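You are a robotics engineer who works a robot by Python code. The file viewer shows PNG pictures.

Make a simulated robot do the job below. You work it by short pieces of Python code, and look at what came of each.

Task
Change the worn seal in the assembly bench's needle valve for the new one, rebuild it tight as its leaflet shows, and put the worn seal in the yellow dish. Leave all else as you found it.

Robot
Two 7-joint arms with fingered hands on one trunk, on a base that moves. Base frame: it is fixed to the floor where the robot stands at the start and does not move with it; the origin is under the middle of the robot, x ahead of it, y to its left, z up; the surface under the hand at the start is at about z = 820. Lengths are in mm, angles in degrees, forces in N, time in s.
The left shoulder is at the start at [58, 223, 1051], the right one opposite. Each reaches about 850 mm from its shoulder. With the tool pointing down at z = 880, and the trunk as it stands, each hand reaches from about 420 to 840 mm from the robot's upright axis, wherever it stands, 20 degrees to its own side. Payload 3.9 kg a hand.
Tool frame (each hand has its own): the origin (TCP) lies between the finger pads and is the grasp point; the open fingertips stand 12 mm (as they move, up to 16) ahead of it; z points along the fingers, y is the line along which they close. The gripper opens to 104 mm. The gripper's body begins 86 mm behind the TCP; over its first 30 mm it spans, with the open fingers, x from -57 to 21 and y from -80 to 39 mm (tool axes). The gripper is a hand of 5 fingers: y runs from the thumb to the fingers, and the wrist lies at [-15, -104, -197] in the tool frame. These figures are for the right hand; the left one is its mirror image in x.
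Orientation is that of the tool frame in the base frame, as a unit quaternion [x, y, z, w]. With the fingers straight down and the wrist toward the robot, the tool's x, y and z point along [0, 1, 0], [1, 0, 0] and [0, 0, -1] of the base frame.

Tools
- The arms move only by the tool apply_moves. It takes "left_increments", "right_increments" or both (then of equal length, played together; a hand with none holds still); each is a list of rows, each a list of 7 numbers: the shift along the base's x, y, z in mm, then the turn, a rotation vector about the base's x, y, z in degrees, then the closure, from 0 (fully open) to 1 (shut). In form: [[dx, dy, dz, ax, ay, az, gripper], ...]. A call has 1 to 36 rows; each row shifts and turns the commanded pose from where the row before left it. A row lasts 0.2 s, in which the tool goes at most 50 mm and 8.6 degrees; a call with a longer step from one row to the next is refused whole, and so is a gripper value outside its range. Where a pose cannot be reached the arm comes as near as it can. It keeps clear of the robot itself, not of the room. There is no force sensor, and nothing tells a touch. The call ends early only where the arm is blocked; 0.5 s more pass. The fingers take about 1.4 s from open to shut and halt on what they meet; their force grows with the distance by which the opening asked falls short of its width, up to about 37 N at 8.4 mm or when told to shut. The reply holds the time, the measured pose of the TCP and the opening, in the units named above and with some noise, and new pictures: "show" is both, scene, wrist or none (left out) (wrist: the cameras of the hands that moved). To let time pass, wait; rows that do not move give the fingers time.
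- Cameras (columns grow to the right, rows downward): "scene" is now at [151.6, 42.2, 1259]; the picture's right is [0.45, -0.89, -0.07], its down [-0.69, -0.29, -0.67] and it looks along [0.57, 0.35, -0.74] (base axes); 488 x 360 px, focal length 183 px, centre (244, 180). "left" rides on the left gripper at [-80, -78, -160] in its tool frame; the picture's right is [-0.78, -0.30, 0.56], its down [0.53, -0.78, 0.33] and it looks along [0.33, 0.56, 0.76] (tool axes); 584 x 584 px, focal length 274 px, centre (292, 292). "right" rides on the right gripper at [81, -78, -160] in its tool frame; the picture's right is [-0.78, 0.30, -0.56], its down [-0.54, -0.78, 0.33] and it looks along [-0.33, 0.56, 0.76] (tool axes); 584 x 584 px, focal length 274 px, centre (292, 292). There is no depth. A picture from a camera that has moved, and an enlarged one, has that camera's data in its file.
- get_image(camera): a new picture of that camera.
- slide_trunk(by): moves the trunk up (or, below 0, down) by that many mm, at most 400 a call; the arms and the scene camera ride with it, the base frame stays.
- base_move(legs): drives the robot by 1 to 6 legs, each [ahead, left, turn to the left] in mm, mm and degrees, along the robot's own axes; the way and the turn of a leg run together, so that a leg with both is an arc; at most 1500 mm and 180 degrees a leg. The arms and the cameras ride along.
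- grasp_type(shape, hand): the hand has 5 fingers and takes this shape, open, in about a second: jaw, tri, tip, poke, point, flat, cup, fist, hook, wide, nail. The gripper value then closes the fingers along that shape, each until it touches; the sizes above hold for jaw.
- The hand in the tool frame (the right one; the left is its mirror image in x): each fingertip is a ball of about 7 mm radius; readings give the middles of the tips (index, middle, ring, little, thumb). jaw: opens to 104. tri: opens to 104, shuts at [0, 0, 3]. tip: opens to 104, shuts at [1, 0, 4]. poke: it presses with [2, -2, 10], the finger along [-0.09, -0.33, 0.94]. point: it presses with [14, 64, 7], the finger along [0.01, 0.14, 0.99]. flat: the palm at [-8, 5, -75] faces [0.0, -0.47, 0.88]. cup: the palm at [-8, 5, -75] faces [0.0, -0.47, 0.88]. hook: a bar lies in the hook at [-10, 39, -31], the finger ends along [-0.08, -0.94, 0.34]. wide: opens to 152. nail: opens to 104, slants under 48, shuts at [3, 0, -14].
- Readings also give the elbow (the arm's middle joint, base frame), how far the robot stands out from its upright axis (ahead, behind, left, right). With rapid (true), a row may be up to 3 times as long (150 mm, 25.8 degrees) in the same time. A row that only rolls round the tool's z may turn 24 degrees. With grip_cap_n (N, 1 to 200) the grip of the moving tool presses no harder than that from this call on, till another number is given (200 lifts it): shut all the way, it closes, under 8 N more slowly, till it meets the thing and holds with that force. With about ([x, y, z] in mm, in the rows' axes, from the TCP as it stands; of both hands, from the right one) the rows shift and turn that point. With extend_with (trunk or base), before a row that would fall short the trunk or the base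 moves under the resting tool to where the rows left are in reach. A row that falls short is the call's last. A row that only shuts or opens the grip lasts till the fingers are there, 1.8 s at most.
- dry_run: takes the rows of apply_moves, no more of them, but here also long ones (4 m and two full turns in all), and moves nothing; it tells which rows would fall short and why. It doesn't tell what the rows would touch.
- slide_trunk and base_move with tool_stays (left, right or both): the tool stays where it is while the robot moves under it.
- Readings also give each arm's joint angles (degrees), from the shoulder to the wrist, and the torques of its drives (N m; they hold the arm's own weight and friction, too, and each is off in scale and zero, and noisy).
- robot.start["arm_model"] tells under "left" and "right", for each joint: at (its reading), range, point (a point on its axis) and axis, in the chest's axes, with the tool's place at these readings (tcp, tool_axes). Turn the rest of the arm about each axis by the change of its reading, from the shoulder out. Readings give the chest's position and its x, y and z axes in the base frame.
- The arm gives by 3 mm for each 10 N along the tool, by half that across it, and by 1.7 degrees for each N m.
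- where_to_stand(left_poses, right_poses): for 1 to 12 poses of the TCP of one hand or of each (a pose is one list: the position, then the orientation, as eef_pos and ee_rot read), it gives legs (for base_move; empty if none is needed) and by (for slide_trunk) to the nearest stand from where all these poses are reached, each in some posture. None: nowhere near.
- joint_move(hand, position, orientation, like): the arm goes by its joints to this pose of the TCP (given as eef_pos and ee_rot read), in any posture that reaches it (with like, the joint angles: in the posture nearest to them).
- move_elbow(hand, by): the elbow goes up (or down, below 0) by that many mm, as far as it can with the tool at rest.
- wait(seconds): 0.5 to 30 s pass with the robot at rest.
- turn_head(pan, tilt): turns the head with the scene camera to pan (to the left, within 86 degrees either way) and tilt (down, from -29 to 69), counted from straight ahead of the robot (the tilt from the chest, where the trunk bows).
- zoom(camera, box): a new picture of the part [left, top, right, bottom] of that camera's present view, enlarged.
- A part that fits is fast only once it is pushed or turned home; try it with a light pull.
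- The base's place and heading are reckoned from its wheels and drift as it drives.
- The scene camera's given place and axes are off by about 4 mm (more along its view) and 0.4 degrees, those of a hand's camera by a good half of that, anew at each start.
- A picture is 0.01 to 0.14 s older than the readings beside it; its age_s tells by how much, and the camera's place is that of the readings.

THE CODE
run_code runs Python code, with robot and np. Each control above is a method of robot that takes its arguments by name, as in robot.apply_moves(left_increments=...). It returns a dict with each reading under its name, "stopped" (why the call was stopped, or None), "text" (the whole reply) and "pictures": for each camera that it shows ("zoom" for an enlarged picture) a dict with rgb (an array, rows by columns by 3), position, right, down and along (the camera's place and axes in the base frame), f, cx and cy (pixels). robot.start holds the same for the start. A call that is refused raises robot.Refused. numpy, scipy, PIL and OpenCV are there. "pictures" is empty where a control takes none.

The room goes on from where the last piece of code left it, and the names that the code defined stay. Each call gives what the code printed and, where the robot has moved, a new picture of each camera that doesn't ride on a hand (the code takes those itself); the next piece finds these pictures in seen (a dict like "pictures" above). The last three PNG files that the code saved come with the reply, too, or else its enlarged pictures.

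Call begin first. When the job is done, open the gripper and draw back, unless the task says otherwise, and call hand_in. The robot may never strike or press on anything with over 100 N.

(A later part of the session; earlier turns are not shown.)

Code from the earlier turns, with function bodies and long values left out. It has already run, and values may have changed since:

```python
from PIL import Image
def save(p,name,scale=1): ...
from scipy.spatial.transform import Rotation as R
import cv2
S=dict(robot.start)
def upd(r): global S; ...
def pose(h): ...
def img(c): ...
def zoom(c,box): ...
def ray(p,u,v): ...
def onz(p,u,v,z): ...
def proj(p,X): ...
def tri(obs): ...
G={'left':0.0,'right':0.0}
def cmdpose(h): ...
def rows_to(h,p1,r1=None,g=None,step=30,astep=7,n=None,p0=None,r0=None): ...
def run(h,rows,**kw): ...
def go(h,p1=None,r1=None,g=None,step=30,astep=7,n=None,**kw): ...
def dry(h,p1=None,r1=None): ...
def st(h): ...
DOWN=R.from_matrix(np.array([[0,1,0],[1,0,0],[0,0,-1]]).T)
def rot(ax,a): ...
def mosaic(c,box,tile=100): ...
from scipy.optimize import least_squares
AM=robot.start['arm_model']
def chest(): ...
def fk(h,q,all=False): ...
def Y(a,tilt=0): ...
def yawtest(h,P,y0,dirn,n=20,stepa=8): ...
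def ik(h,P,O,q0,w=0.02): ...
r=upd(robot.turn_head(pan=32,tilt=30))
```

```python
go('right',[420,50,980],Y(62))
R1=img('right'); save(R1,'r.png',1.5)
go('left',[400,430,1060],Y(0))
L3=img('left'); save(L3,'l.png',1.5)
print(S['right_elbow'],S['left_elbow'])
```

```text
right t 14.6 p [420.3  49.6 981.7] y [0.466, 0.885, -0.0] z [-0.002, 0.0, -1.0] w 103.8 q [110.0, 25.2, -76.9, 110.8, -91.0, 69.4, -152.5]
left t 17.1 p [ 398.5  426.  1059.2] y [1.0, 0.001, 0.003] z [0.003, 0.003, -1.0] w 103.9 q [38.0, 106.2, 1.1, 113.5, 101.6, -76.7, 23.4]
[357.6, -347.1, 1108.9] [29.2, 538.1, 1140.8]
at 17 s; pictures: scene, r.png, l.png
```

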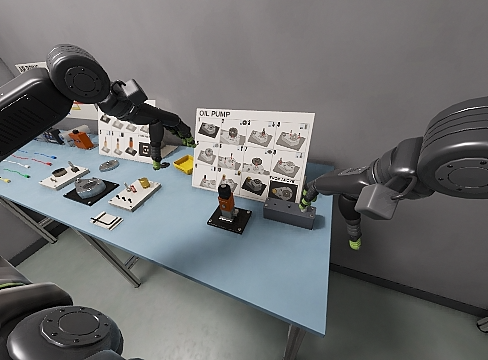

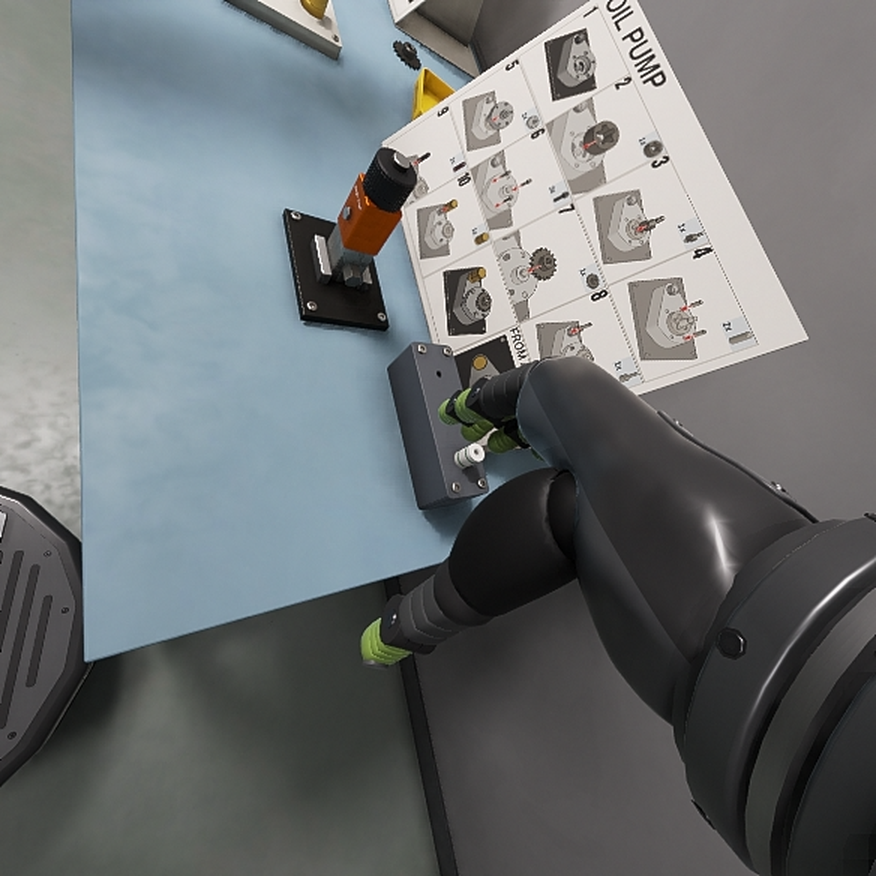

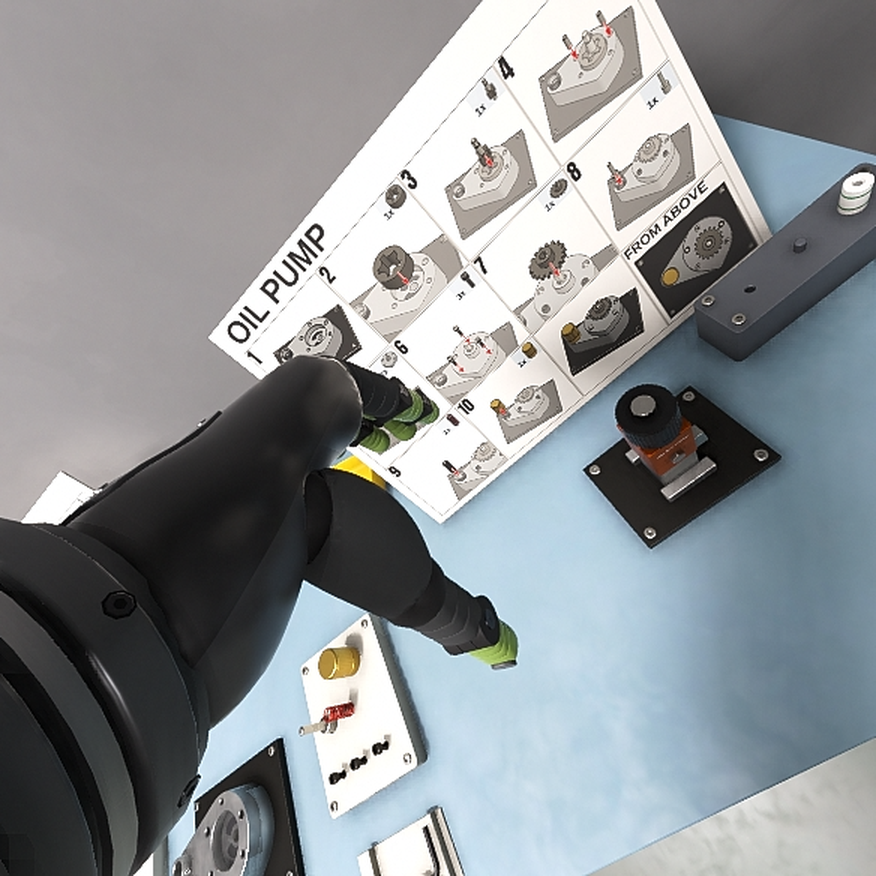

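```python
import time
def avgcam(ps):
    pos=np.mean([p['position'] for p in ps],0)
    Rm=R.from_matrix([np.array([p['right'],p['down'],p['along']]).T for p in ps]).mean().as_matrix()
    return pos,Rm
def full(c,n=2):
    W,H=(488,360) if c=='scene' else (584,584)
    tw,th=W//n,H//n; rows=[];ps=[]
    for j in range(n):
        row=[]
        for i in range(n):
            z=zoom(c,[i*tw,j*th,(i+1)*tw,(j+1)*th]); ps.append(z); row.append(z['rgb'])
        rows.append(np.hstack(row))
    pos,Rm=avgcam(ps)
    return dict(rgb=np.vstack(rows),position=pos,right=Rm[:,0],down=Rm[:,1],along=Rm[:,2],f=ps[0]['f'],cx=ps[0]['cx'],cy=ps[0]['cy'],cam=c,ps=[{k:v for k,v in p.items() if k!='rgb'} for p in ps])
t=time.time(); v=full('left'); print(time.time()-t)
for p in v['ps']: print(np.round(p['position'],2).tolist(),np.round(p['along'],4).tolist(),p['f'],p['cx'],p['cy'])
V=[v,full('right'),full('scene',4)]
print(V[2]['rgb'].shape,V[2]['f'],V[2]['cx'],V[2]['cy'])
for P,O in [([420,400,1030],Y(-30)),([440,330,1020],Y(-60)),([441,323,1020],Y(-90)),([441,323,1010],Y(-45)),([441,323,1010],Y(0)),([430,380,1020],Y(35)),([420,420,1040],Y(0,25)),([380,420,1000],Y(-40,25)),([400,430,1060],Y(0))]:
    r=go('left',P,O)
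    if r['stopped']: break
    upd(robot.wait(seconds=0.5))
    V.append(full('left'))
Image.fromarray(np.vstack([np.hstack([cv2.resize(v['rgb'],(500,500),interpolation=cv2.INTER_AREA) for v in V[3+3*k:6+3*k]]) for k in range(3)])).save('a.png')
print(time.time()-t)
```

```text
3.698460340499878
[320.0, 345.5, 1218.6] [0.5575, 0.3363, -0.7589] 548.0 584.0 584.0
[320.0, 345.5, 1218.6] [0.5575, 0.3363, -0.7589] 548.0 0.0 584.0
[320.0, 345.5, 1218.6] [0.5575, 0.3363, -0.7589] 548.0 584.0 0.0
[320.0, 345.5, 1218.6] [0.5575, 0.3363, -0.7589] 548.0 0.0 0.0
(1440, 1952, 3) 733.2 976.0 720.0
left t 19.1 p [ 422.5  403.3 1030.1] y [0.866, -0.5, -0.003] z [-0.005, -0.003, -1.0] w 103.9 q [20.1, 102.4, 12.3, 105.9, 115.9, -71.9, -10.8]
left t 21.2 p [ 441.1  327.9 1020.7] y [0.493, -0.87, 0.004] z [0.008, 0.0, -1.0] w 103.9 q [-7.1, 113.8, 28.9, 101.3, 138.5, -66.4, -42.7]
left t 23.1 p [ 440.5  324.1 1020.5] y [-0.002, -1.0, 0.0] z [0.0, -0.0, -1.0] w 103.9 q [-21.7, 119.5, 38.6, 89.7, 150.2, -82.4, -73.8]
left t 25.4 p [ 440.   323.2 1008.3] y [0.709, -0.705, -0.001] z [-0.007, -0.005, -1.0] w 103.9 q [1.5, 113.7, 20.7, 108.8, 129.7, -58.3, -22.8]
left t 28.4 p [ 441.4  323.2 1010.5] y [1.0, -0.003, -0.001] z [-0.001, 0.007, -1.0] w 103.9 q [12.3, 133.4, 5.7, 122.4, 107.6, -43.5, 40.4]
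left t 30.5 p [ 428.3  380.3 1019.8] y [0.818, 0.575, 0.002] z [0.004, -0.002, -1.0] w 103.9 q [12.6, 133.1, 7.6, 122.0, 95.3, -63.2, 77.0]
left t 32.8 p [ 420.1  421.8 1041.4] y [0.907, -0.004, 0.421] z [0.421, 0.0, -0.907] w 103.9 q [59.2, 120.5, -36.1, 129.0, 86.8, -33.9, 33.3]
left t 34.8 p [ 380.9  419.5 1002.3] y [0.695, -0.578, 0.427] z [0.329, -0.273, -0.904] w 103.9 q [90.5, 111.8, -67.7, 112.2, 140.7, -53.6, -48.2]
left t 37.2 p [ 403.4  429.8 1060.5] y [1.0, 0.003, -0.003] z [-0.003, -0.003, -1.0] w 103.9 q [68.0, 80.9, -10.5, 112.4, 86.2, -103.4, 24.6]
72.85567045211792
at 38 s; pictures: scene, a.png
```

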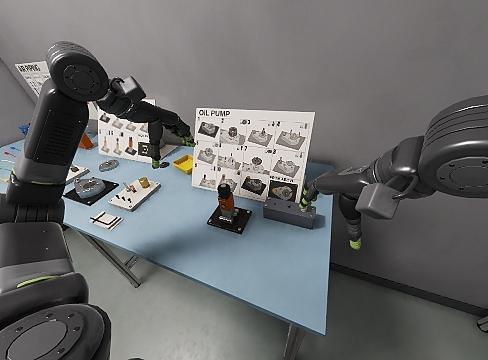

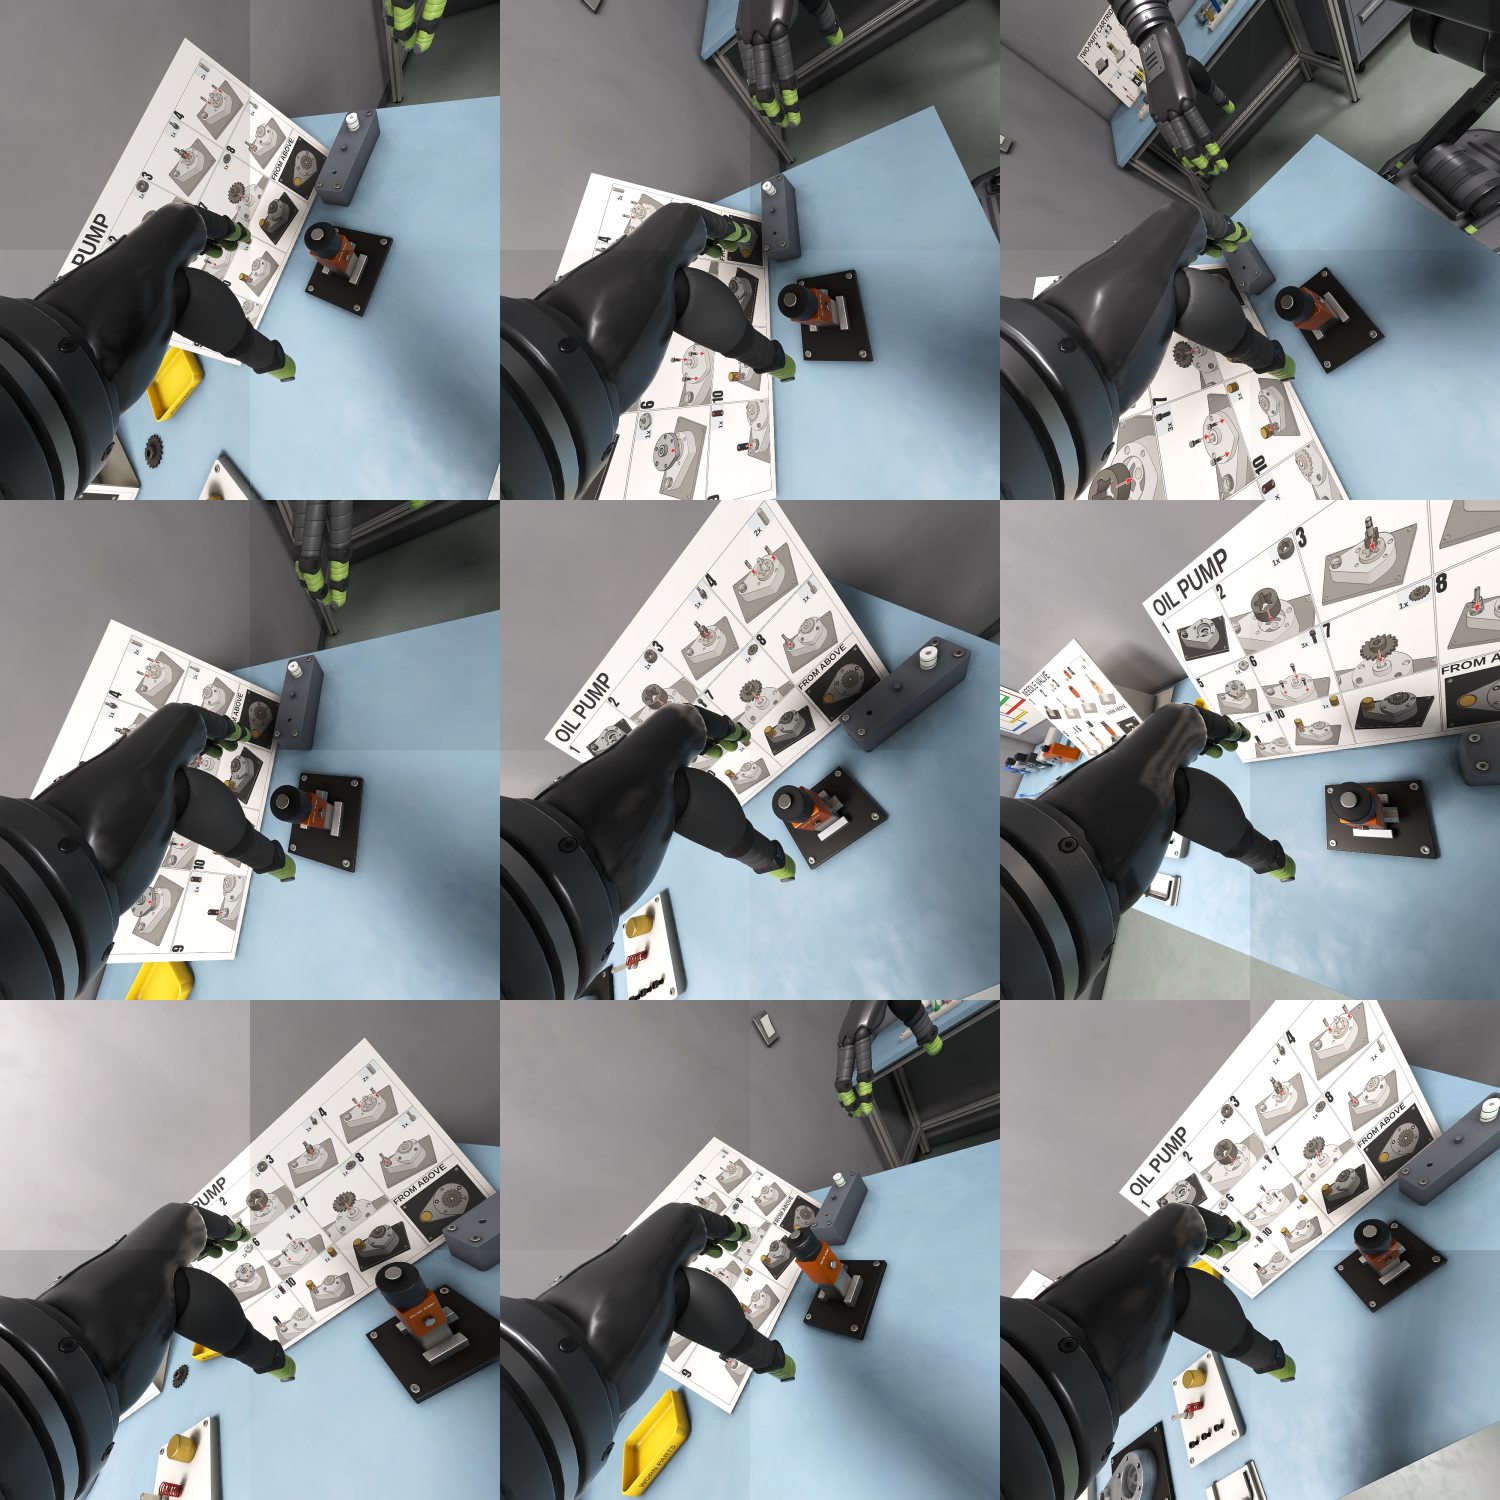

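```python
st('left')
upd(robot.wait(seconds=1)); st('left')
for i in range(3):
    run('left',[[0,0,0,0,0,0,0]]); st('left')
run('left',[[0,5,0,0,0,0,0]]); st('left')
upd(robot.wait(seconds=0.5)); st('left')
for P,O in [([420,100,1000],Y(30)),([440,180,1020],Y(0)),([420,60,1000],Y(40,25)),([420,100,960],Y(75)),([420,50,980],Y(62))]:
    rr=dry('right',P,O)
    if 'every row' not in rr['text']: continue
    r=go('right',P,O)
    if r['stopped']: break
    upd(robot.wait(seconds=0.5)); st('right')
    V.append(full('right'))
print(len(V))
```

```text
left t 37.7 p [ 399.6  428.9 1060.4] y [1.0, -0.003, -0.004] z [-0.004, 0.001, -1.0] w 103.9 q [68.3, 80.6, -10.9, 112.3, 86.1, -103.6, 24.4]
left t 38.7 p [ 399.3  428.8 1060.5] y [1.0, -0.003, -0.004] z [-0.004, 0.001, -1.0] w 103.9 q [68.3, 80.7, -10.9, 112.4, 86.1, -103.6, 24.4]
left t 38.9 p [ 399.3  428.8 1060.5] y [1.0, -0.003, -0.004] z [-0.004, 0.001, -1.0] w 103.9 q [68.3, 80.7, -10.9, 112.4, 86.1, -103.6, 24.4]
left t 39.2 p [ 399.2  428.9 1060.5] y [1.0, -0.003, -0.004] z [-0.004, 0.001, -1.0] w 103.9 q [68.3, 80.7, -10.9, 112.4, 86.1, -103.6, 24.4]
left t 39.5 p [ 399.3  428.9 1060.5] y [1.0, -0.003, -0.004] z [-0.004, 0.001, -1.0] w 103.9 q [68.3, 80.7, -10.9, 112.4, 86.1, -103.6, 24.4]
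left t 40.1 p [ 402.   435.1 1059.7] y [1.0, -0.003, -0.004] z [-0.004, 0.001, -1.0] w 103.9 q [67.4, 81.5, -10.5, 111.5, 86.4, -102.8, 23.3]
left t 40.6 p [ 402.1  434.9 1059.8] y [1.0, -0.003, -0.004] z [-0.004, 0.001, -1.0] w 103.9 q [67.4, 81.5, -10.5, 111.6, 86.4, -102.8, 23.3]
every row is in reach
right fingertips at the last pose, as now bent (base frame): [[466.0, 134.0, 997.0], [475.0, 120.0, 996.0], [484.0, 105.0, 1000.0], [490.0, 91.0, 1019.0], [368.0, 70.0, 997.0]]
right t 42.1 p [ 418.6   99.1 1000. ] y [0.87, 0.492, -0.001] z [0.001, -0.003, -1.0] w 103.8 q [120.7, 11.5, -83.2, 107.9, -101.6, 80.5, -109.3]
right t 42.6 p [419.   98.8 999.8] y [0.87, 0.494, 0.001] z [0.002, -0.001, -1.0] w 103.8 q [120.7, 11.5, -83.1, 107.9, -101.6, 80.4, -109.4]
every row is in reach
right fingertips at the last pose, as now bent (base frame): [[498.0, 187.0, 1017.0], [499.0, 170.0, 1016.0], [499.0, 153.0, 1020.0], [497.0, 138.0, 1039.0], [381.0, 181.0, 1018.0]]
right t 44.1 p [ 439.3  179.  1022. ] y [1.0, 0.008, 0.001] z [0.001, 0.001, -1.0] w 104.0 q [129.9, -10.7, -88.4, 82.1, -97.2, 91.5, -87.5]
right t 44.6 p [ 439.7  179.9 1020.4] y [1.0, 0.004, 0.0] z [0.0, 0.0, -1.0] w 104.0 q [129.9, -10.9, -88.4, 81.9, -97.1, 91.6, -87.6]
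every row is in reach
right fingertips at the last pose, as now bent (base frame): [[457.0, 100.0, 1021.0], [469.0, 88.0, 1021.0], [479.0, 74.0, 1024.0], [481.0, 56.0, 1041.0], [380.0, 27.0, 972.0]]
right t 46.4 p [ 421.    58.6 1000.1] y [0.691, 0.583, 0.427] z [0.325, 0.277, -0.904] w 104.0 q [122.0, 29.9, -92.3, 132.1, -131.3, 61.1, -98.6]
right t 46.9 p [ 421.4   58.7 1000. ] y [0.697, 0.58, 0.422] z [0.323, 0.271, -0.907] w 104.0 q [122.0, 29.9, -92.3, 132.0, -131.0, 61.2, -98.6]
every row is in reach
right fingertips at the last pose, as now bent (base frame): [[428.0, 160.0, 956.0], [445.0, 157.0, 955.0], [461.0, 152.0, 959.0], [475.0, 147.0, 978.0], [404.0, 45.0, 957.0]]
right t 48.6 p [419.4 102.9 957.8] y [0.252, 0.968, -0.002] z [-0.004, -0.001, -1.0] w 104.0 q [119.9, 17.6, -93.8, 102.7, -77.2, 51.7, -168.7]
right t 49.1 p [419.1 102.2 958.5] y [0.254, 0.967, -0.002] z [-0.004, -0.001, -1.0] w 104.0 q [120.0, 17.6, -93.9, 102.8, -77.4, 51.6, -168.5]
every row is in reach
right fingertips at the last pose, as now bent (base frame): [[442.0, 104.0, 978.0], [457.0, 97.0, 977.0], [472.0, 89.0, 981.0], [484.0, 80.0, 1000.0], [392.0, -2.0, 979.0]]
right t 50.6 p [419.2  50.2 980.6] y [0.471, 0.882, 0.005] z [0.005, 0.003, -1.0] w 104.0 q [126.5, 26.2, -96.2, 111.7, -81.9, 52.6, -152.5]
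right t 51.1 p [419.   50.1 980.6] y [0.471, 0.882, 0.005] z [0.005, 0.003, -1.0] w 104.0 q [126.5, 26.2, -96.2, 111.7, -81.9, 52.6, -152.5]
17
at 51 s; pictures: scene, 182_zoom.png, 183_zoom.png, 184_zoom.png
```

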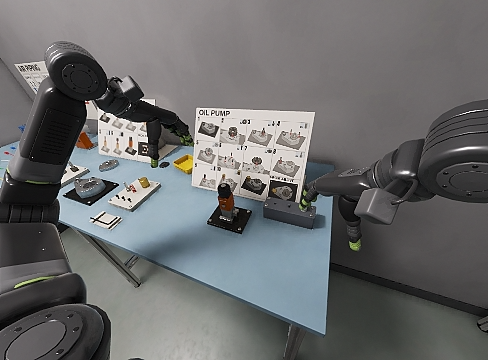

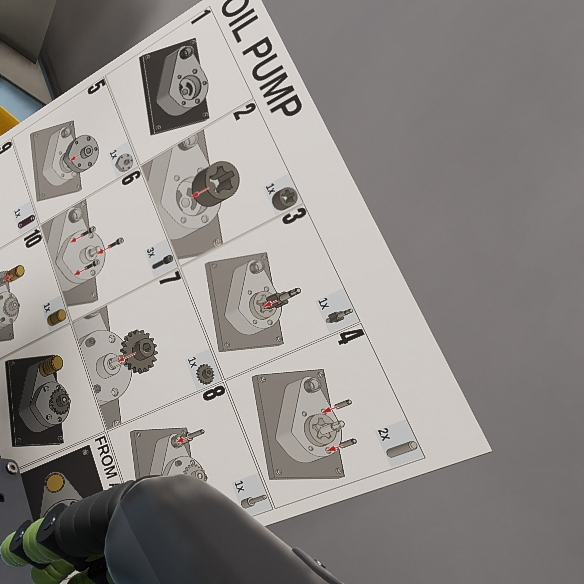

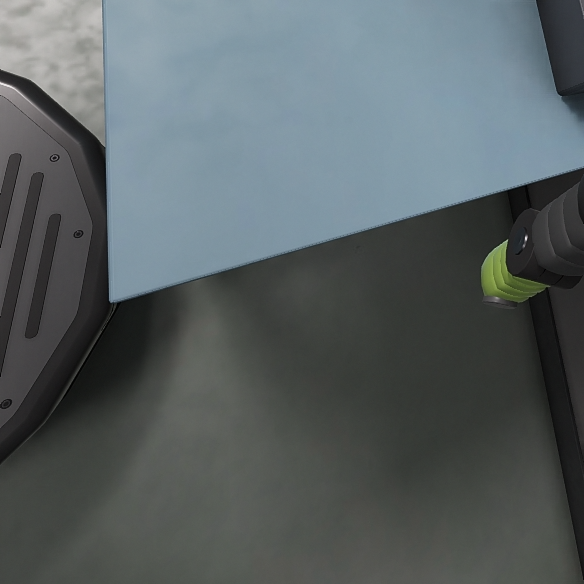

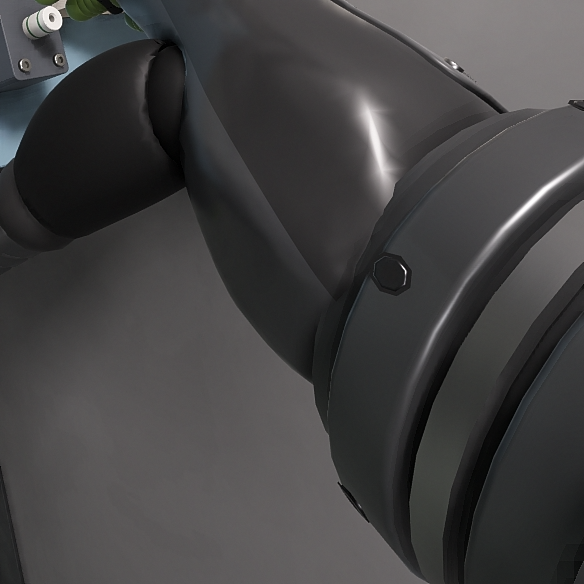

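```python
def camR(p): return np.array([p['right'],p['down'],p['along']],float).T
def projN(p,X):
    d=(np.asarray(X,float)-np.array(p['position']))@camR(p)
    return np.stack([p['cx']+p['f']*d[...,0]/d[...,2],p['cy']+p['f']*d[...,1]/d[...,2]],-1)
# NB continuous pixel coords: pixel i covers [i,i+1]
def sample(p,X):
    uv=(projN(p,X)-0.5).astype(np.float32)
    return cv2.remap(np.ascontiguousarray(p['rgb']),uv[...,0],uv[...,1],cv2.INTER_CUBIC,borderValue=0)
O0=np.array([510,556,820.]); e1=np.array([62,-419,0.]);e1/=np.linalg.norm(e1)
e2=np.array([130,17,266.]);e2-=e1*(e1@e2);e2/=np.linalg.norm(e2)
sc=2.0
gu,gv=np.meshgrid(np.arange(0,860)/sc,np.arange(0,610)/sc)
GX=O0+gu[...,None]*e1+gv[...,None]*e2
rect=[cv2.cvtColor(sample(v,GX),cv2.COLOR_RGB2GRAY) for v in V]
def hp(a):
    a=a.astype(np.float32); return cv2.GaussianBlur(a,(0,0),1.2)-cv2.GaussianBlur(a,(0,0),6)
ref=13
Image.fromarray(np.vstack([np.hstack([cv2.resize(rect[min(i,16)][::-1],(344,244),interpolation=cv2.INTER_AREA) for i in range(4*k,4*k+4)]) for k in range(5)])).save('a.png')
```

```text
at 51 s; pictures: a.png
```

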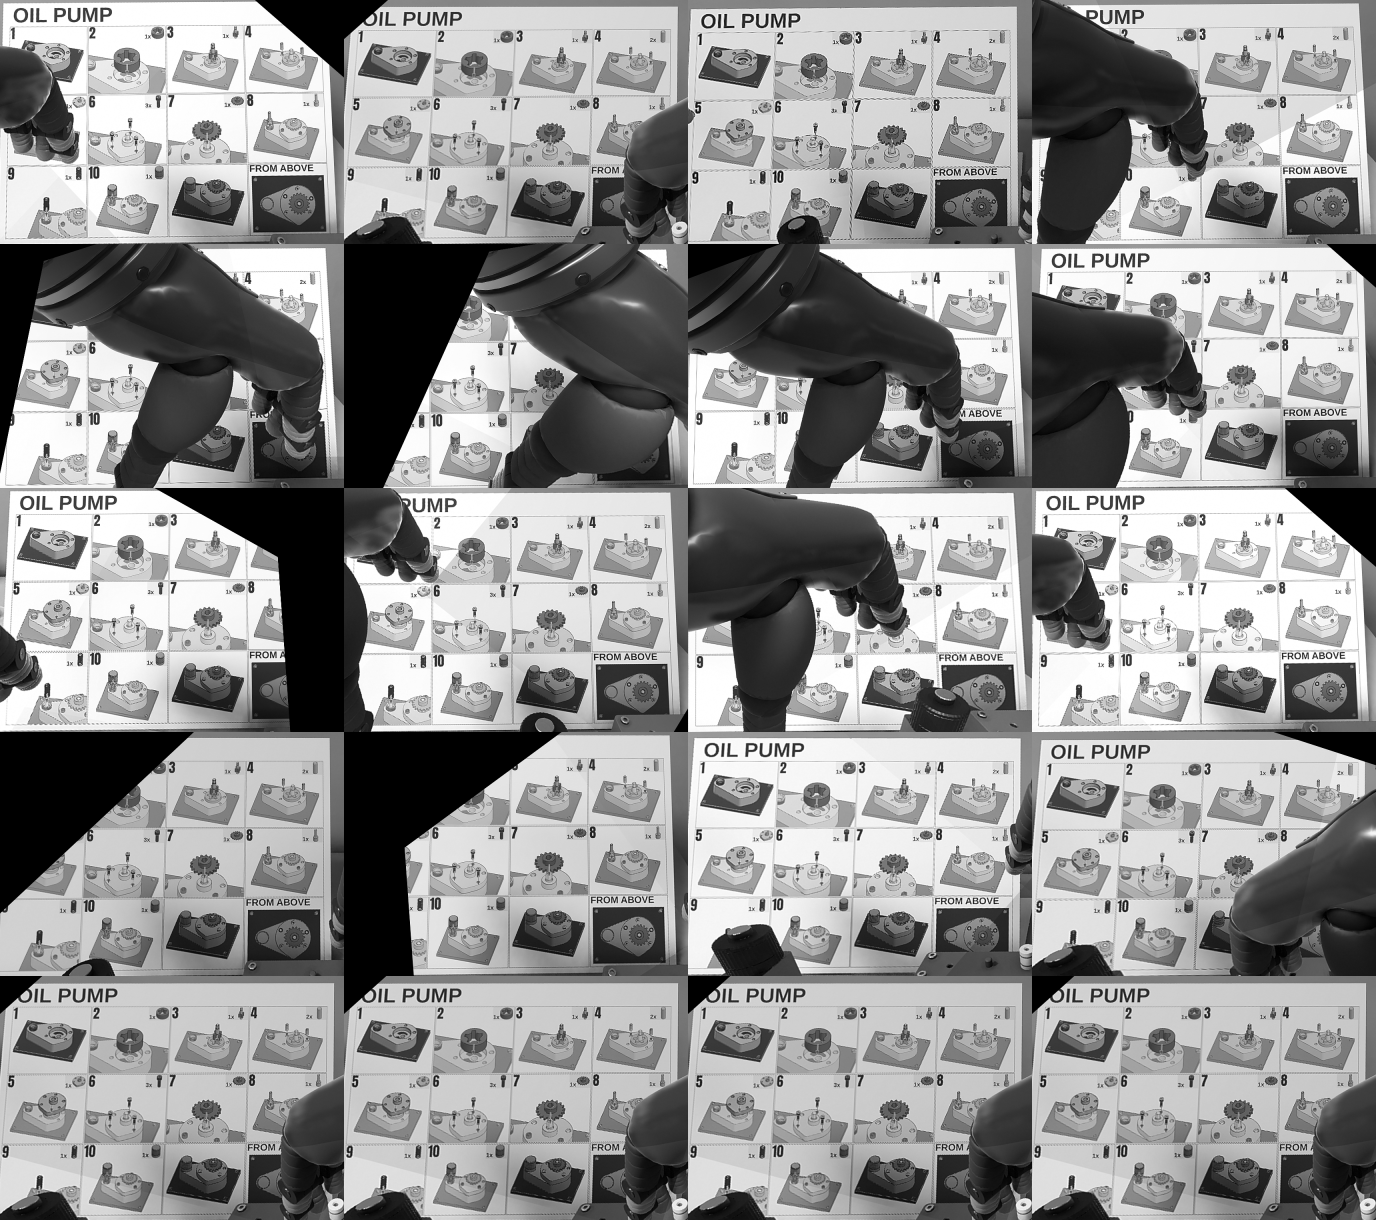

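```python
def subpk(m):
    _,mx,_,(x,y)=cv2.minMaxLoc(m)
    if x==0 or y==0 or x==m.shape[1]-1 or y==m.shape[0]-1: return None,mx
    dx=(m[y,x-1]-m[y,x+1])/(2*(m[y,x-1]-2*m[y,x]+m[y,x+1])); dy=(m[y-1,x]-m[y+1,x])/(2*(m[y-1,x]-2*m[y,x]+m[y+1,x]))
    return np.array([x+dx,y+dy]),mx
CAL={c:np.zeros(6) for c in('left','right','scene')}
def cal(p,c=None,d=None):
    c=c or p['cam']; d=CAL[c] if d is None else d
    Rm=camR(p); q=dict(p); q['cam']=c
    q['position']=np.array(p['position'],float)+Rm@d[:3]
    Rn=Rm@R.from_rotvec(d[3:6],degrees=True).as_matrix()
    q['right'],q['down'],q['along']=Rn[:,0],Rn[:,1],Rn[:,2]
    return q
def calib_iter(O0,e1,e2,sr,ref=9):
    GX=O0+gu[...,None]*e1+gv[...,None]*e2
    VC=[cal(v) for v in V]
    H=[hp(cv2.cvtColor(sample(v,GX),cv2.COLOR_RGB2GRAY)) for v in VC]
    pts=cv2.goodFeaturesToTrack(H[ref],150,0.05,28)[:,0].astype(int)
    w=18; obs=[];P0=[]
    for (x,y) in pts:
        if min(x,y)<w+sr or x>860-w-sr-1 or y>610-w-sr-1: continue
        T=H[ref][y-w:y+w+1,x-w:x+w+1]; o=[]
        for k,h in enumerate(H):
            m=cv2.matchTemplate(h[y-w-sr:y+w+sr+1,x-w-sr:x+w+sr+1],T,cv2.TM_CCOEFF_NORMED)
            pk,mx=subpk(m)
            if pk is None or mx<0.88: continue
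            a,b=(np.array([x,y])+pk-sr)/sc
            o.append((k,len(P0),*projN(VC[k],O0+a*e1+b*e2)))
        if len(o)>=6: obs+=o;P0.append([x/sc,y/sc])
    return np.array(obs),np.array(P0)
def solve(obs,P0,O0,e1,e2,pv=False):
    n=np.cross(e1,e2); cams=['left','right','scene']
    ki=obs[:,0].astype(int);pi=obs[:,1].astype(int)
    def f(x,raw=False):
        pl=x[18:21]; P=x[21:21+2*len(P0)].reshape(-1,2)
        X=O0+P[:,:1]*e1+P[:,1:]*e2+(pl[0]+pl[1]*P[:,:1]/100+pl[2]*P[:,1:]/100)*n
        res=np.zeros((len(obs),2)); D=x[21+2*len(P0):].reshape(-1,6)
        for k,v in enumerate(V):
            m=ki==k; j=cams.index(v['cam']); d=x[6*j:6*j+6]+(D[k] if pv else 0)
            res[m]=projN(cal(v,d=d),X[pi[m]])-obs[m,2:]
        if raw: return res
        pr=x[:18]/np.array([2.5]*3+[.25]*3+[2.5]*3+[.25]*3+[4,4,6]+[.4]*3)
        return np.r_[res.ravel()/0.3,pr,(D/np.array([.2]*3+[.04]*3)).ravel()]
    x0=np.r_[CAL['left'],CAL['right'],CAL['scene'],0,0,0,P0.ravel(),np.zeros(6*len(V) if pv else 0)]
    s=least_squares(f,x0,loss='soft_l1',f_scale=2,x_scale='jac',max_nfev=25)
    res=f(s.x,True)
    print('rms per view',[ (int((ki==k).sum()),round(float(np.sqrt(np.median((res[ki==k]**2).sum(1)))),2)) for k in range(len(V)) if (ki==k).any()])
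    for j,c in enumerate(cams): CAL[c]=s.x[6*j:6*j+6]; print(c,np.round(CAL[c],2).tolist())
    pl=s.x[18:21]; O1=O0+pl[0]*n; f1=e1+pl[1]/100*n; f1/=np.linalg.norm(f1); f2=e2+pl[2]/100*n; f2-=f1*(f1@f2); f2/=np.linalg.norm(f2)
    if pv: print(np.round(s.x[21+2*len(P0):].reshape(-1,6),2).tolist())
    return O1,f1,f2
obs,P0=calib_iter(O0,e1,e2,28); print(len(obs),len(P0))
O0,e1,e2=solve(obs,P0,O0,e1,e2)
obs,P0=calib_iter(O0,e1,e2,8); print(len(obs),len(P0))
O0,e1,e2=solve(obs,P0,O0,e1,e2)
O0,e1,e2=solve(obs,P0,O0,e1,e2,True)
print(O0,e1.round(3).tolist(),e2.round(3).tolist())
```

```text
1404 113
rms per view [(101, 1.02), (98, 0.55), (109, 0.16), (73, 1.53), (41, 1.07), (35, 1.51), (50, 1.43), (76, 0.58), (83, 0.4), (113, 0.85), (60, 0.92), (100, 0.85), (98, 2.75), (89, 0.41), (103, 0.74), (78, 1.19), (97, 1.26)]
left [-3.27, 1.62, -0.92, -0.17, 0.14, 0.03]
right [0.39, 0.79, -2.11, -0.28, 0.24, -0.07]
scene [0.56, -1.5, -9.44, 0.14, 0.29, 0.21]
1463 118
rms per view [(104, 1.06), (101, 0.49), (111, 0.16), (79, 1.51), (43, 1.03), (35, 1.29), (50, 1.48), (80, 0.57), (89, 0.5), (118, 0.88), (63, 0.91), (104, 0.83), (100, 2.78), (95, 0.42), (107, 0.75), (83, 1.15), (101, 1.23)]
left [-3.25, 1.5, -0.97, -0.19, 0.13, 0.04]
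right [0.39, 0.87, -2.08, -0.27, 0.24, -0.06]
scene [0.62, -1.72, -9.46, 0.12, 0.29, 0.22]
rms per view [(104, 0.07), (101, 0.05), (111, 0.05), (79, 0.06), (43, 0.09), (35, 0.11), (50, 0.08), (80, 0.06), (89, 0.07), (118, 0.05), (63, 0.06), (104, 0.09), (100, 0.07), (95, 0.07), (107, 0.05), (83, 0.07), (101, 0.07)]
left [-2.49, 0.46, -1.01, -0.29, -0.07, 0.04]
right [0.36, 1.38, -1.94, -0.04, 0.24, -0.01]
scene [2.34, -0.57, -8.6, 0.29, 0.08, 0.19]
[[0.72, -0.64, 0.68, 0.03, -0.01, 0.05], [-0.17, 0.31, -0.49, 0.01, -0.04, 0.02], [0.01, -0.0, -0.01, 0.0, 0.0, 0.0], [-0.37, -0.11, 0.75, -0.0, -0.09, -0.05], [0.4, 0.14, -0.52, -0.03, 0.03, 0.03], [-0.29, -0.41, -1.23, 0.01, -0.03, 0.01], [0.55, 0.1, -0.22, 0.01, 0.04, -0.01], [-0.45, 0.35, 0.08, -0.04, -0.01, -0.06], [-0.17, 0.17, -0.1, -0.02, -0.02, -0.05], [-0.35, -0.12, -0.05, 0.1, 0.03, 0.03], [-0.04, 0.08, 0.48, -0.06, 0.02, 0.01], [0.42, 0.12, -0.06, 0.02, 0.02, 0.03], [0.71, -0.25, 0.79, -0.02, 0.12, 0.03], [-0.36, -0.12, 0.1, 0.0, 0.01, -0.06], [0.0, 0.53, -0.16, -0.02, -0.03, -0.03], [-0.28, 0.12, -0.67, 0.04, -0.06, -0.01], [0.5, -0.69, 0.62, -0.0, 0.05, 0.05]]
[504.3 555.2 823. ] [0.155, -0.988, -0.005] [0.495, 0.073, 0.866]
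at 51 s; pictures: none, as the robot has not moved
```

```python
from PIL import ImageDraw, ImageFont
try: FONT=ImageFont.truetype('DejaVuSans.ttf',14)
except Exception: FONT=ImageFont.load_default()
def shot(c,X,half):
    """calibrated enlarged picture round the point X"""
    p=img(c); p['cam']=c; p=cal(p); W,H=(488,360) if c=='scene' else (584,584)
    X=np.array(X,float)
    uv=projN(p,X+half*np.array([[a,b,d] for a in(-1,1) for b in(-1,1) for d in(-1,1)])*np.array([.6,.6,1]))
    lo,hi=uv.min(0),uv.max(0); ce=(lo+hi)/2; s=max((hi-lo)[0]/W,(hi-lo)[1]/H,1/7); s=min(s,1)
    w,h=int(W*s),int(H*s); l=int(np.clip(ce[0]-w/2,0,W-w)); t=int(np.clip(ce[1]-h/2,0,H-h))
    z=zoom(c,[l,t,l+w,t+h]); z['cam']=c
    return cal(z)
def side(p,X,hw=35,hh=45,s=8,gamma=0.7,lines=True,circ=(),label=''):
    X=np.array(X,float); d=X-p['position']; az=np.arctan2(d[1],d[0]); u=np.array([np.sin(az),-np.cos(az),0]); zz=np.array([0,0,1.])
    a,b=np.meshgrid((np.arange(int(2*hw*s))+.5)/s-hw,hh-(np.arange(int(2*hh*s))+.5)/s)
    im=sample(p,X+a[...,None]*u+b[...,None]*zz)
    im=(255*(im/255.)**gamma).astype(np.uint8); I=Image.fromarray(im); D=ImageDraw.Draw(I,'RGBA')
    n=np.cross(zz,u)
    def toI(Q):
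        Q=np.atleast_2d(Q); o=p['position']; k=((X-o)@n)/((Q-o)@n); W=o+(Q-o)*k[:,None]-X
        return np.c_[(W@u+hw)*s,(hh-W[:,2])*s]
    if lines:
        D.line([(hw*s,0),(hw*s,2*hh*s)],fill=(255,0,0,110))
        for z in range(int(np.ceil((X[2]-hh)/5))*5,int(X[2]+hh)+1,5):
            y=(hh-(z-X[2]))*s; D.line([(0,y),(14 if z%10==0 else 7,y)],fill=(255,255,0,255)); D.line([(hw*s-3,y),(hw*s+3,y)],fill=(255,0,0,200))
            if z%10==0: D.text((16,y-8),str(z),fill=(255,255,0,255),font=FONT)
        for k in range(-int(hw//5)*5,int(hw)+1,5):
            x=(k+hw)*s; D.line([(x,2*hh*s),(x,2*hh*s-(14 if k%10==0 else 7))],fill=(255,255,0,255))
            if k%10==0: D.text((x-8,2*hh*s-30),str(k),fill=(255,255,0,255),font=FONT)
    for C,r in circ:
        th=np.linspace(0,2*np.pi,40); Q=toI(np.array(C,float)+r*np.c_[np.cos(th),np.sin(th),0*th])
        for q in Q: D.ellipse([q[0]-1,q[1]-1,q[0]+1,q[1]+1],fill=(0,255,255,255))
    el=np.degrees(np.arctan2(-d[2],np.hypot(d[0],d[1])))
    D.text((50,2),f"{p['cam']} {label} az{np.degrees(az):.0f} el{el:.0f} u=({u[0]:.2f},{u[1]:.2f})",fill=(0,255,0,255),font=FONT)
    return np.array(I)
def top(p,X,hw=25,s=10,gamma=0.7,circ=(),label=''):
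    X=np.array(X,float)
    a,b=np.meshgrid((np.arange(int(2*hw*s))+.5)/s-hw,hw-(np.arange(int(2*hw*s))+.5)/s)
    im=sample(p,X+a[...,None]*np.array([0,-1,0])+b[...,None]*np.array([1,0,0]))
    im=(255*(im/255.)**gamma).astype(np.uint8); I=Image.fromarray(im); D=ImageDraw.Draw(I,'RGBA')
    D.line([(hw*s,0),(hw*s,2*hw*s)],fill=(255,0,0,110));D.line([(0,hw*s),(2*hw*s,hw*s)],fill=(255,0,0,110))
    for r in circ:
        for th in np.linspace(0,2*np.pi,40):
            q=(hw+r*np.cos(th))*s,(hw+r*np.sin(th))*s; D.ellipse([q[0]-1,q[1]-1,q[0]+1,q[1]+1],fill=(0,255,255,255))
    D.text((2,2),f"{p['cam']} {label}",fill=(0,255,0,255),font=FONT)
    return np.array(I)
def hs(ims,name='a.png'):
    H=max(i.shape[0] for i in ims); Image.fromarray(np.hstack([np.pad(i,((0,H-i.shape[0]),(0,4),(0,0))) for i in ims])).save(name)
def grid(ims,nc,name='a.png'):
    h,w=ims[0].shape[:2]; ims=list(ims)+[np.zeros_like(ims[0])]*((-len(ims))%nc)
    Image.fromarray(np.vstack([np.hstack(ims[i:i+nc]) for i in range(0,len(ims),nc)])).save(name)
VC=[cal(v) for v in V]
VA=np.array([441,323,957.])
grid([top(VC[k],VA,20,8,circ=[7],label=str(k)) for k in (0,1,2,3,4,5,6,7,8,9,10,11,12,14,15,16)],4)
```

```text
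at 51 s; pictures: a.png
```

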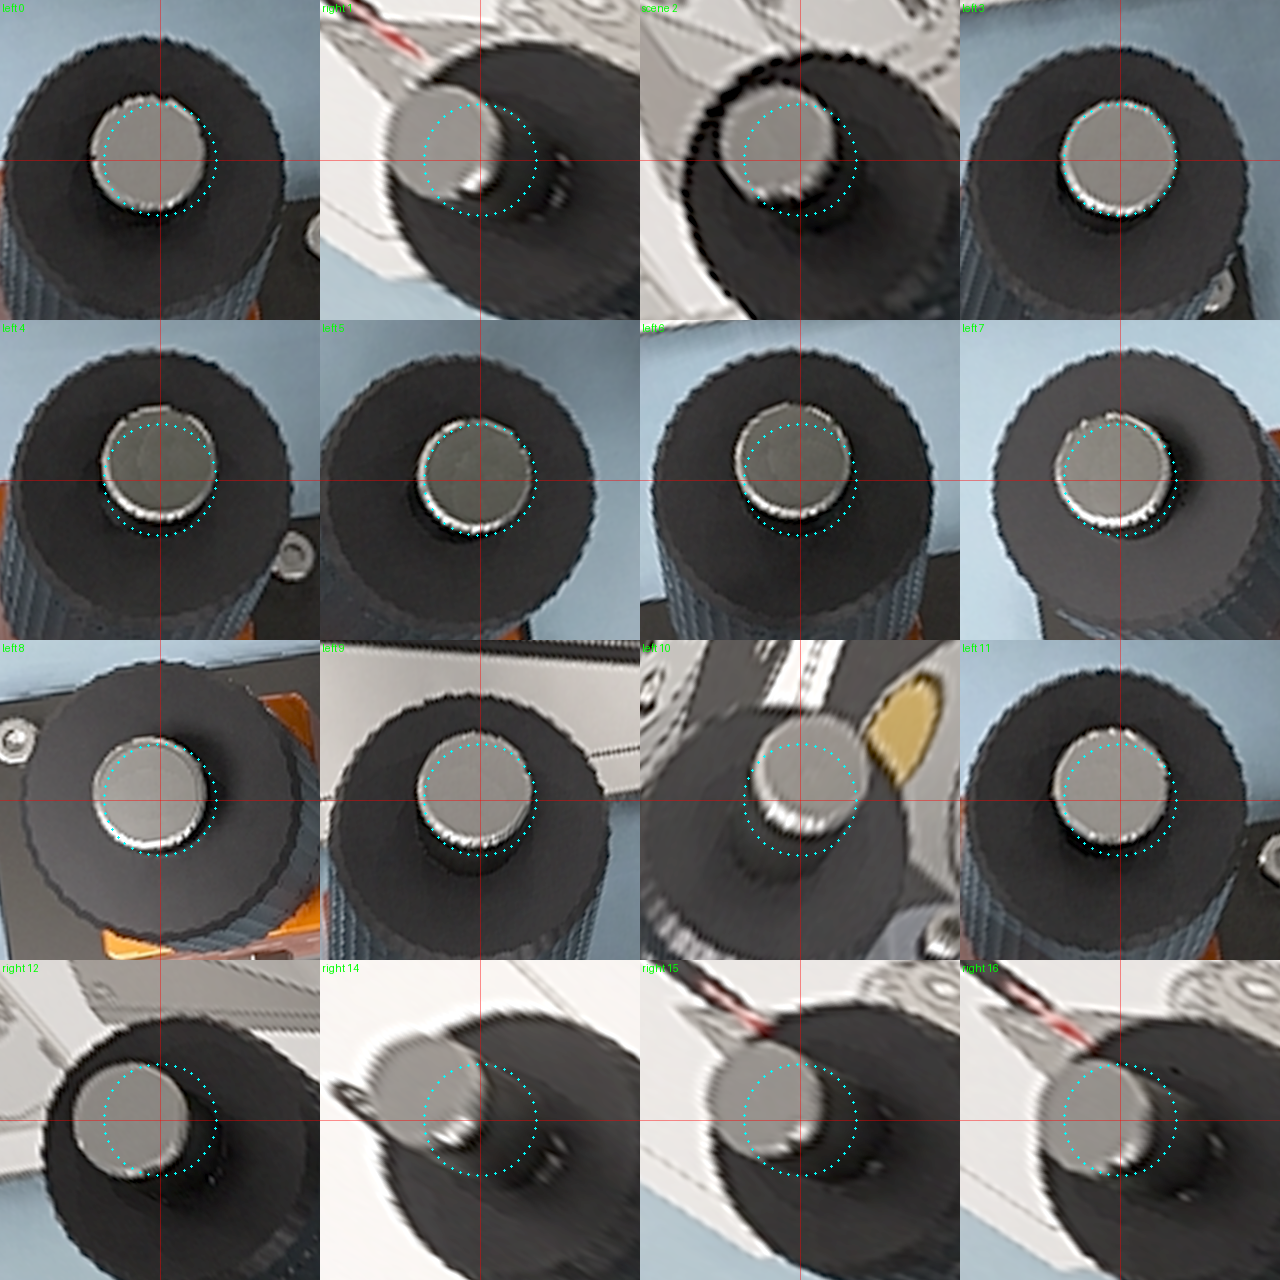

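```python
def triP(obs):
    A=np.zeros((3,3));b=np.zeros(3);L=[]
    for p,Q in obs:
        o=np.array(p['position']);d=np.array(Q,float)-o;d/=np.linalg.norm(d);M=np.eye(3)-np.outer(d,d);A+=M;b+=M@o;L.append((o,d))
    X=np.linalg.solve(A,b); return X,np.array([np.linalg.norm(np.cross(X-o,d)) for o,d in L])
off={0:(-11,7),1:(-35,17),2:(-22,17),3:(-2,3),4:(-1,17),5:(-5,3),6:(-8,20),7:(-7,10),8:(-10,7),9:(-5,11),10:(11,28),11:(-10,14),12:(-29,1),14:(-55,29),15:(-34,22),16:(-23,3)}
X,e=triP([(VC[k],VA+[dv/8,-du/8,0]) for k,(du,dv) in off.items()]); print(X,e)
VX=X[:2].copy()
def vp(z): return np.r_[VX,z]
a=shot('right',vp(895),75); b=shot('scene',vp(895),75)
hs([side(a,vp(895),40,75,6),side(b,vp(895),40,75,6),side(VC[10],vp(895),40,75,6)])
hs([side(VC[k],[535,165,870],100,40,4) for k in (9,14)],'b.png')
```

```text
[441.2 323.9 959.1] [0.7 0.4 0.  0.9 0.9 0.7 1.  0.8 0.4 0.4 0.5 0.8 1.6 0.9 1.  1.1]
at 51 s; pictures: a.png, b.png
```

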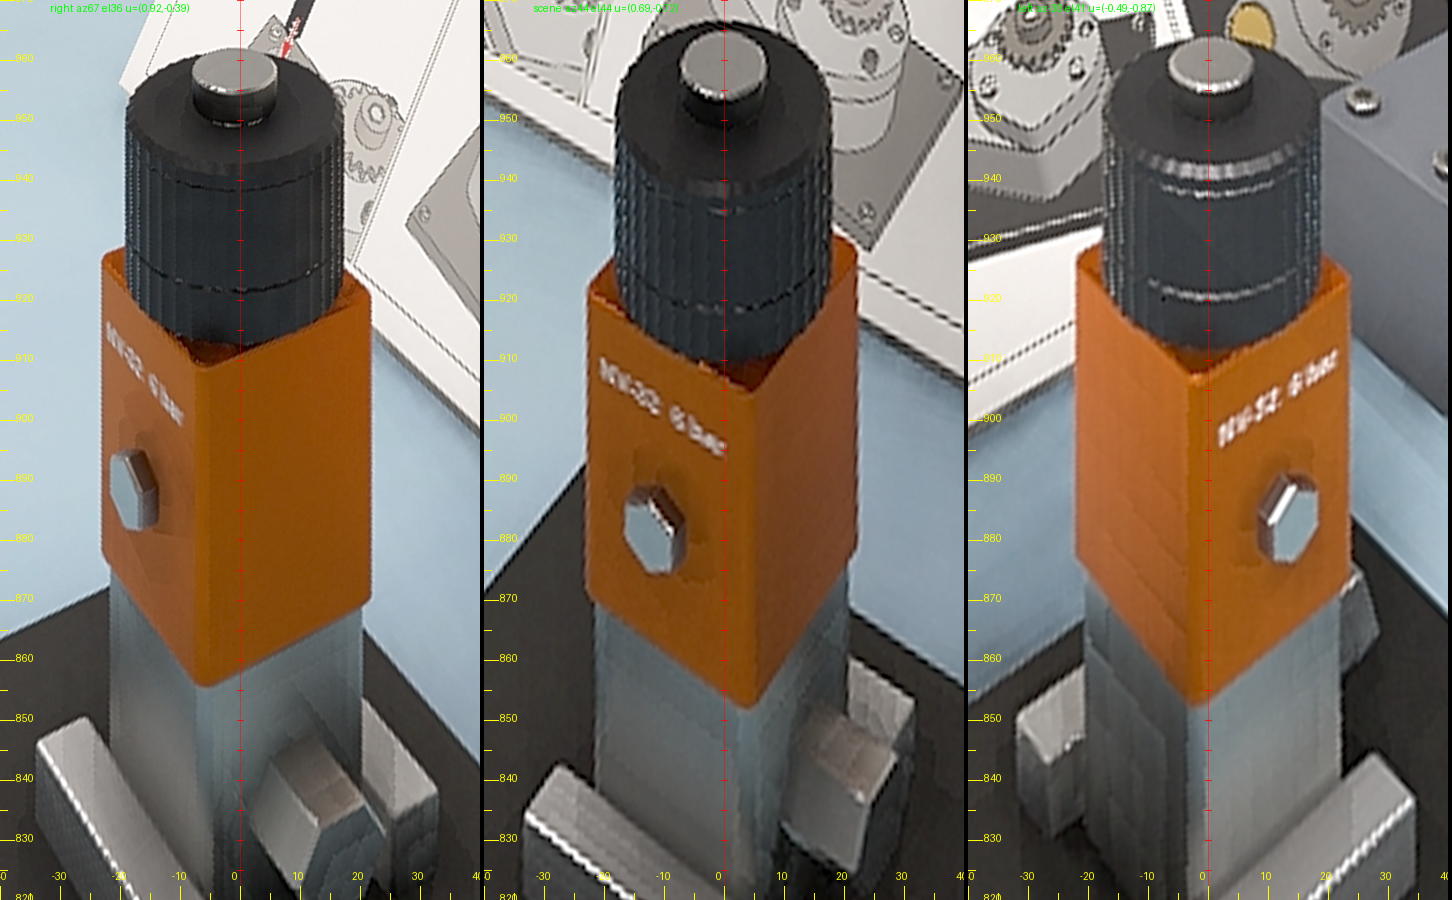

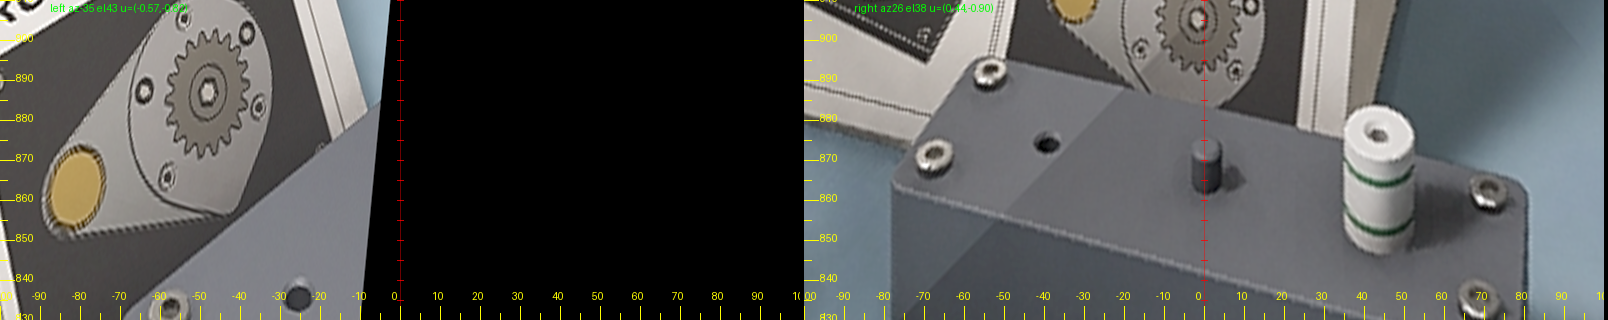

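```python
C={h:list(pose(h)) for h in('left','right')}
go('left',[420,380,1040],Y(-45))
print(S['left_elbow'])
ims=[]
for sh in('tri','tip','nail'):
    upd(robot.grasp_type(shape=sh,hand='left'))
    for g in (0,0.5,0.67,0.85,0.93):
        run('left',[[0,0,0,0,0,0,g]]); print(sh,g,S['left_grip_width'],S['left_fingertips'])
        if g==0.85:
            P=pose('left')[0]
            ims.append(side(shot('scene',P+[0,0,40],80),P+[0,0,40],70,70,4))
            ims.append(side(shot('right',P+[0,0,40],80),P+[0,0,40],70,70,4))
            ims.append(cv2.resize(zoom('left',[150,200,430,480])['rgb'],(560,560)))
    run('left',[[0,0,0,0,0,0,0]])
grid(ims,3)
```

```text
left t 53.1 p [ 421.6  380.2 1040.2] y [0.706, -0.708, 0.001] z [-0.001, -0.003, -1.0] w 103.9 q [71.3, 71.0, -16.1, 102.0, 102.2, -102.1, -13.7]
[163.8, 530.1, 1015.5]
tri 0 102.2 [[-7.8, 58.2, 3.0], [9.1, 58.9, 3.7], [25.5, -6.7, -54.7], [35.6, -8.5, -61.4], [-0.7, -60.4, 2.1]]
tri 0.5 50.8 [[-8.5, 32.6, 4.3], [8.8, 33.0, 4.6], [25.5, -6.7, -54.7], [37.2, -7.9, -62.4], [0.4, -34.0, 3.9]]
tri 0.67 32.9 [[-9.5, 24.2, 3.6], [8.6, 23.9, 4.0], [25.5, -6.7, -54.7], [36.2, -7.3, -62.0], [-0.3, -24.5, 2.8]]
tri 0.85 15.4 [[-8.6, 12.7, 3.5], [8.4, 13.0, 2.2], [25.2, -7.7, -55.6], [36.2, -7.3, -62.0], [-0.7, -12.2, 2.0]]
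tri 0.93 8.2 [[-8.0, 7.7, 1.8], [8.9, 5.7, 2.2], [24.8, -7.4, -55.9], [36.2, -8.2, -63.0], [-0.7, -3.0, -0.5]]
tip 0 98.0 [[-0.2, 58.5, 2.3], [8.9, -3.2, -46.4], [25.1, -7.8, -54.7], [36.5, -7.5, -61.4], [-0.2, -60.7, 1.3]]
tip 0.5 52.7 [[-0.2, 33.2, 3.8], [9.5, -4.3, -47.3], [24.9, -7.9, -54.8], [36.0, -7.9, -61.8], [0.2, -34.3, 3.2]]
tip 0.67 34.2 [[-0.6, 24.1, 5.0], [9.5, -4.3, -47.3], [24.5, -6.8, -55.4], [36.0, -7.9, -61.8], [0.0, -24.7, 2.9]]
tip 0.85 13.9 [[-0.4, 15.0, 4.5], [9.5, -4.3, -47.3], [24.5, -6.8, -55.4], [36.0, -7.9, -61.8], [0.6, -16.1, 2.6]]
tip 0.93 6.8 [[-0.8, 10.5, 3.4], [8.0, -3.7, -48.4], [24.9, -7.2, -56.8], [37.7, -8.5, -61.6], [0.8, -11.1, 2.9]]
nail 0 97.4 [[0.4, 59.0, 3.3], [8.6, -3.9, -46.0], [24.4, -7.2, -55.0], [37.7, -8.5, -61.6], [0.2, -60.3, 0.8]]
nail 0.5 53.0 [[-1.2, 30.4, -10.4], [8.8, -4.6, -47.9], [24.3, -7.2, -56.0], [35.8, -8.2, -61.6], [0.4, -30.1, -11.4]]
nail 0.67 34.5 [[-2.3, 23.7, -13.8], [8.9, -3.3, -47.5], [24.7, -6.8, -55.5], [35.8, -8.2, -61.6], [-1.6, -24.6, -15.0]]
nail 0.85 15.7 [[-3.2, 15.0, -14.0], [9.4, -3.0, -46.9], [24.7, -6.8, -55.5], [35.8, -8.2, -61.6], [-3.2, -14.8, -15.8]]
nail 0.93 7.0 [[-4.2, 11.7, -13.6], [9.1, -4.9, -46.9], [25.0, -6.8, -56.3], [35.8, -8.2, -61.6], [-2.7, -11.6, -14.6]]
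at 86 s; pictures: scene, a.png
```

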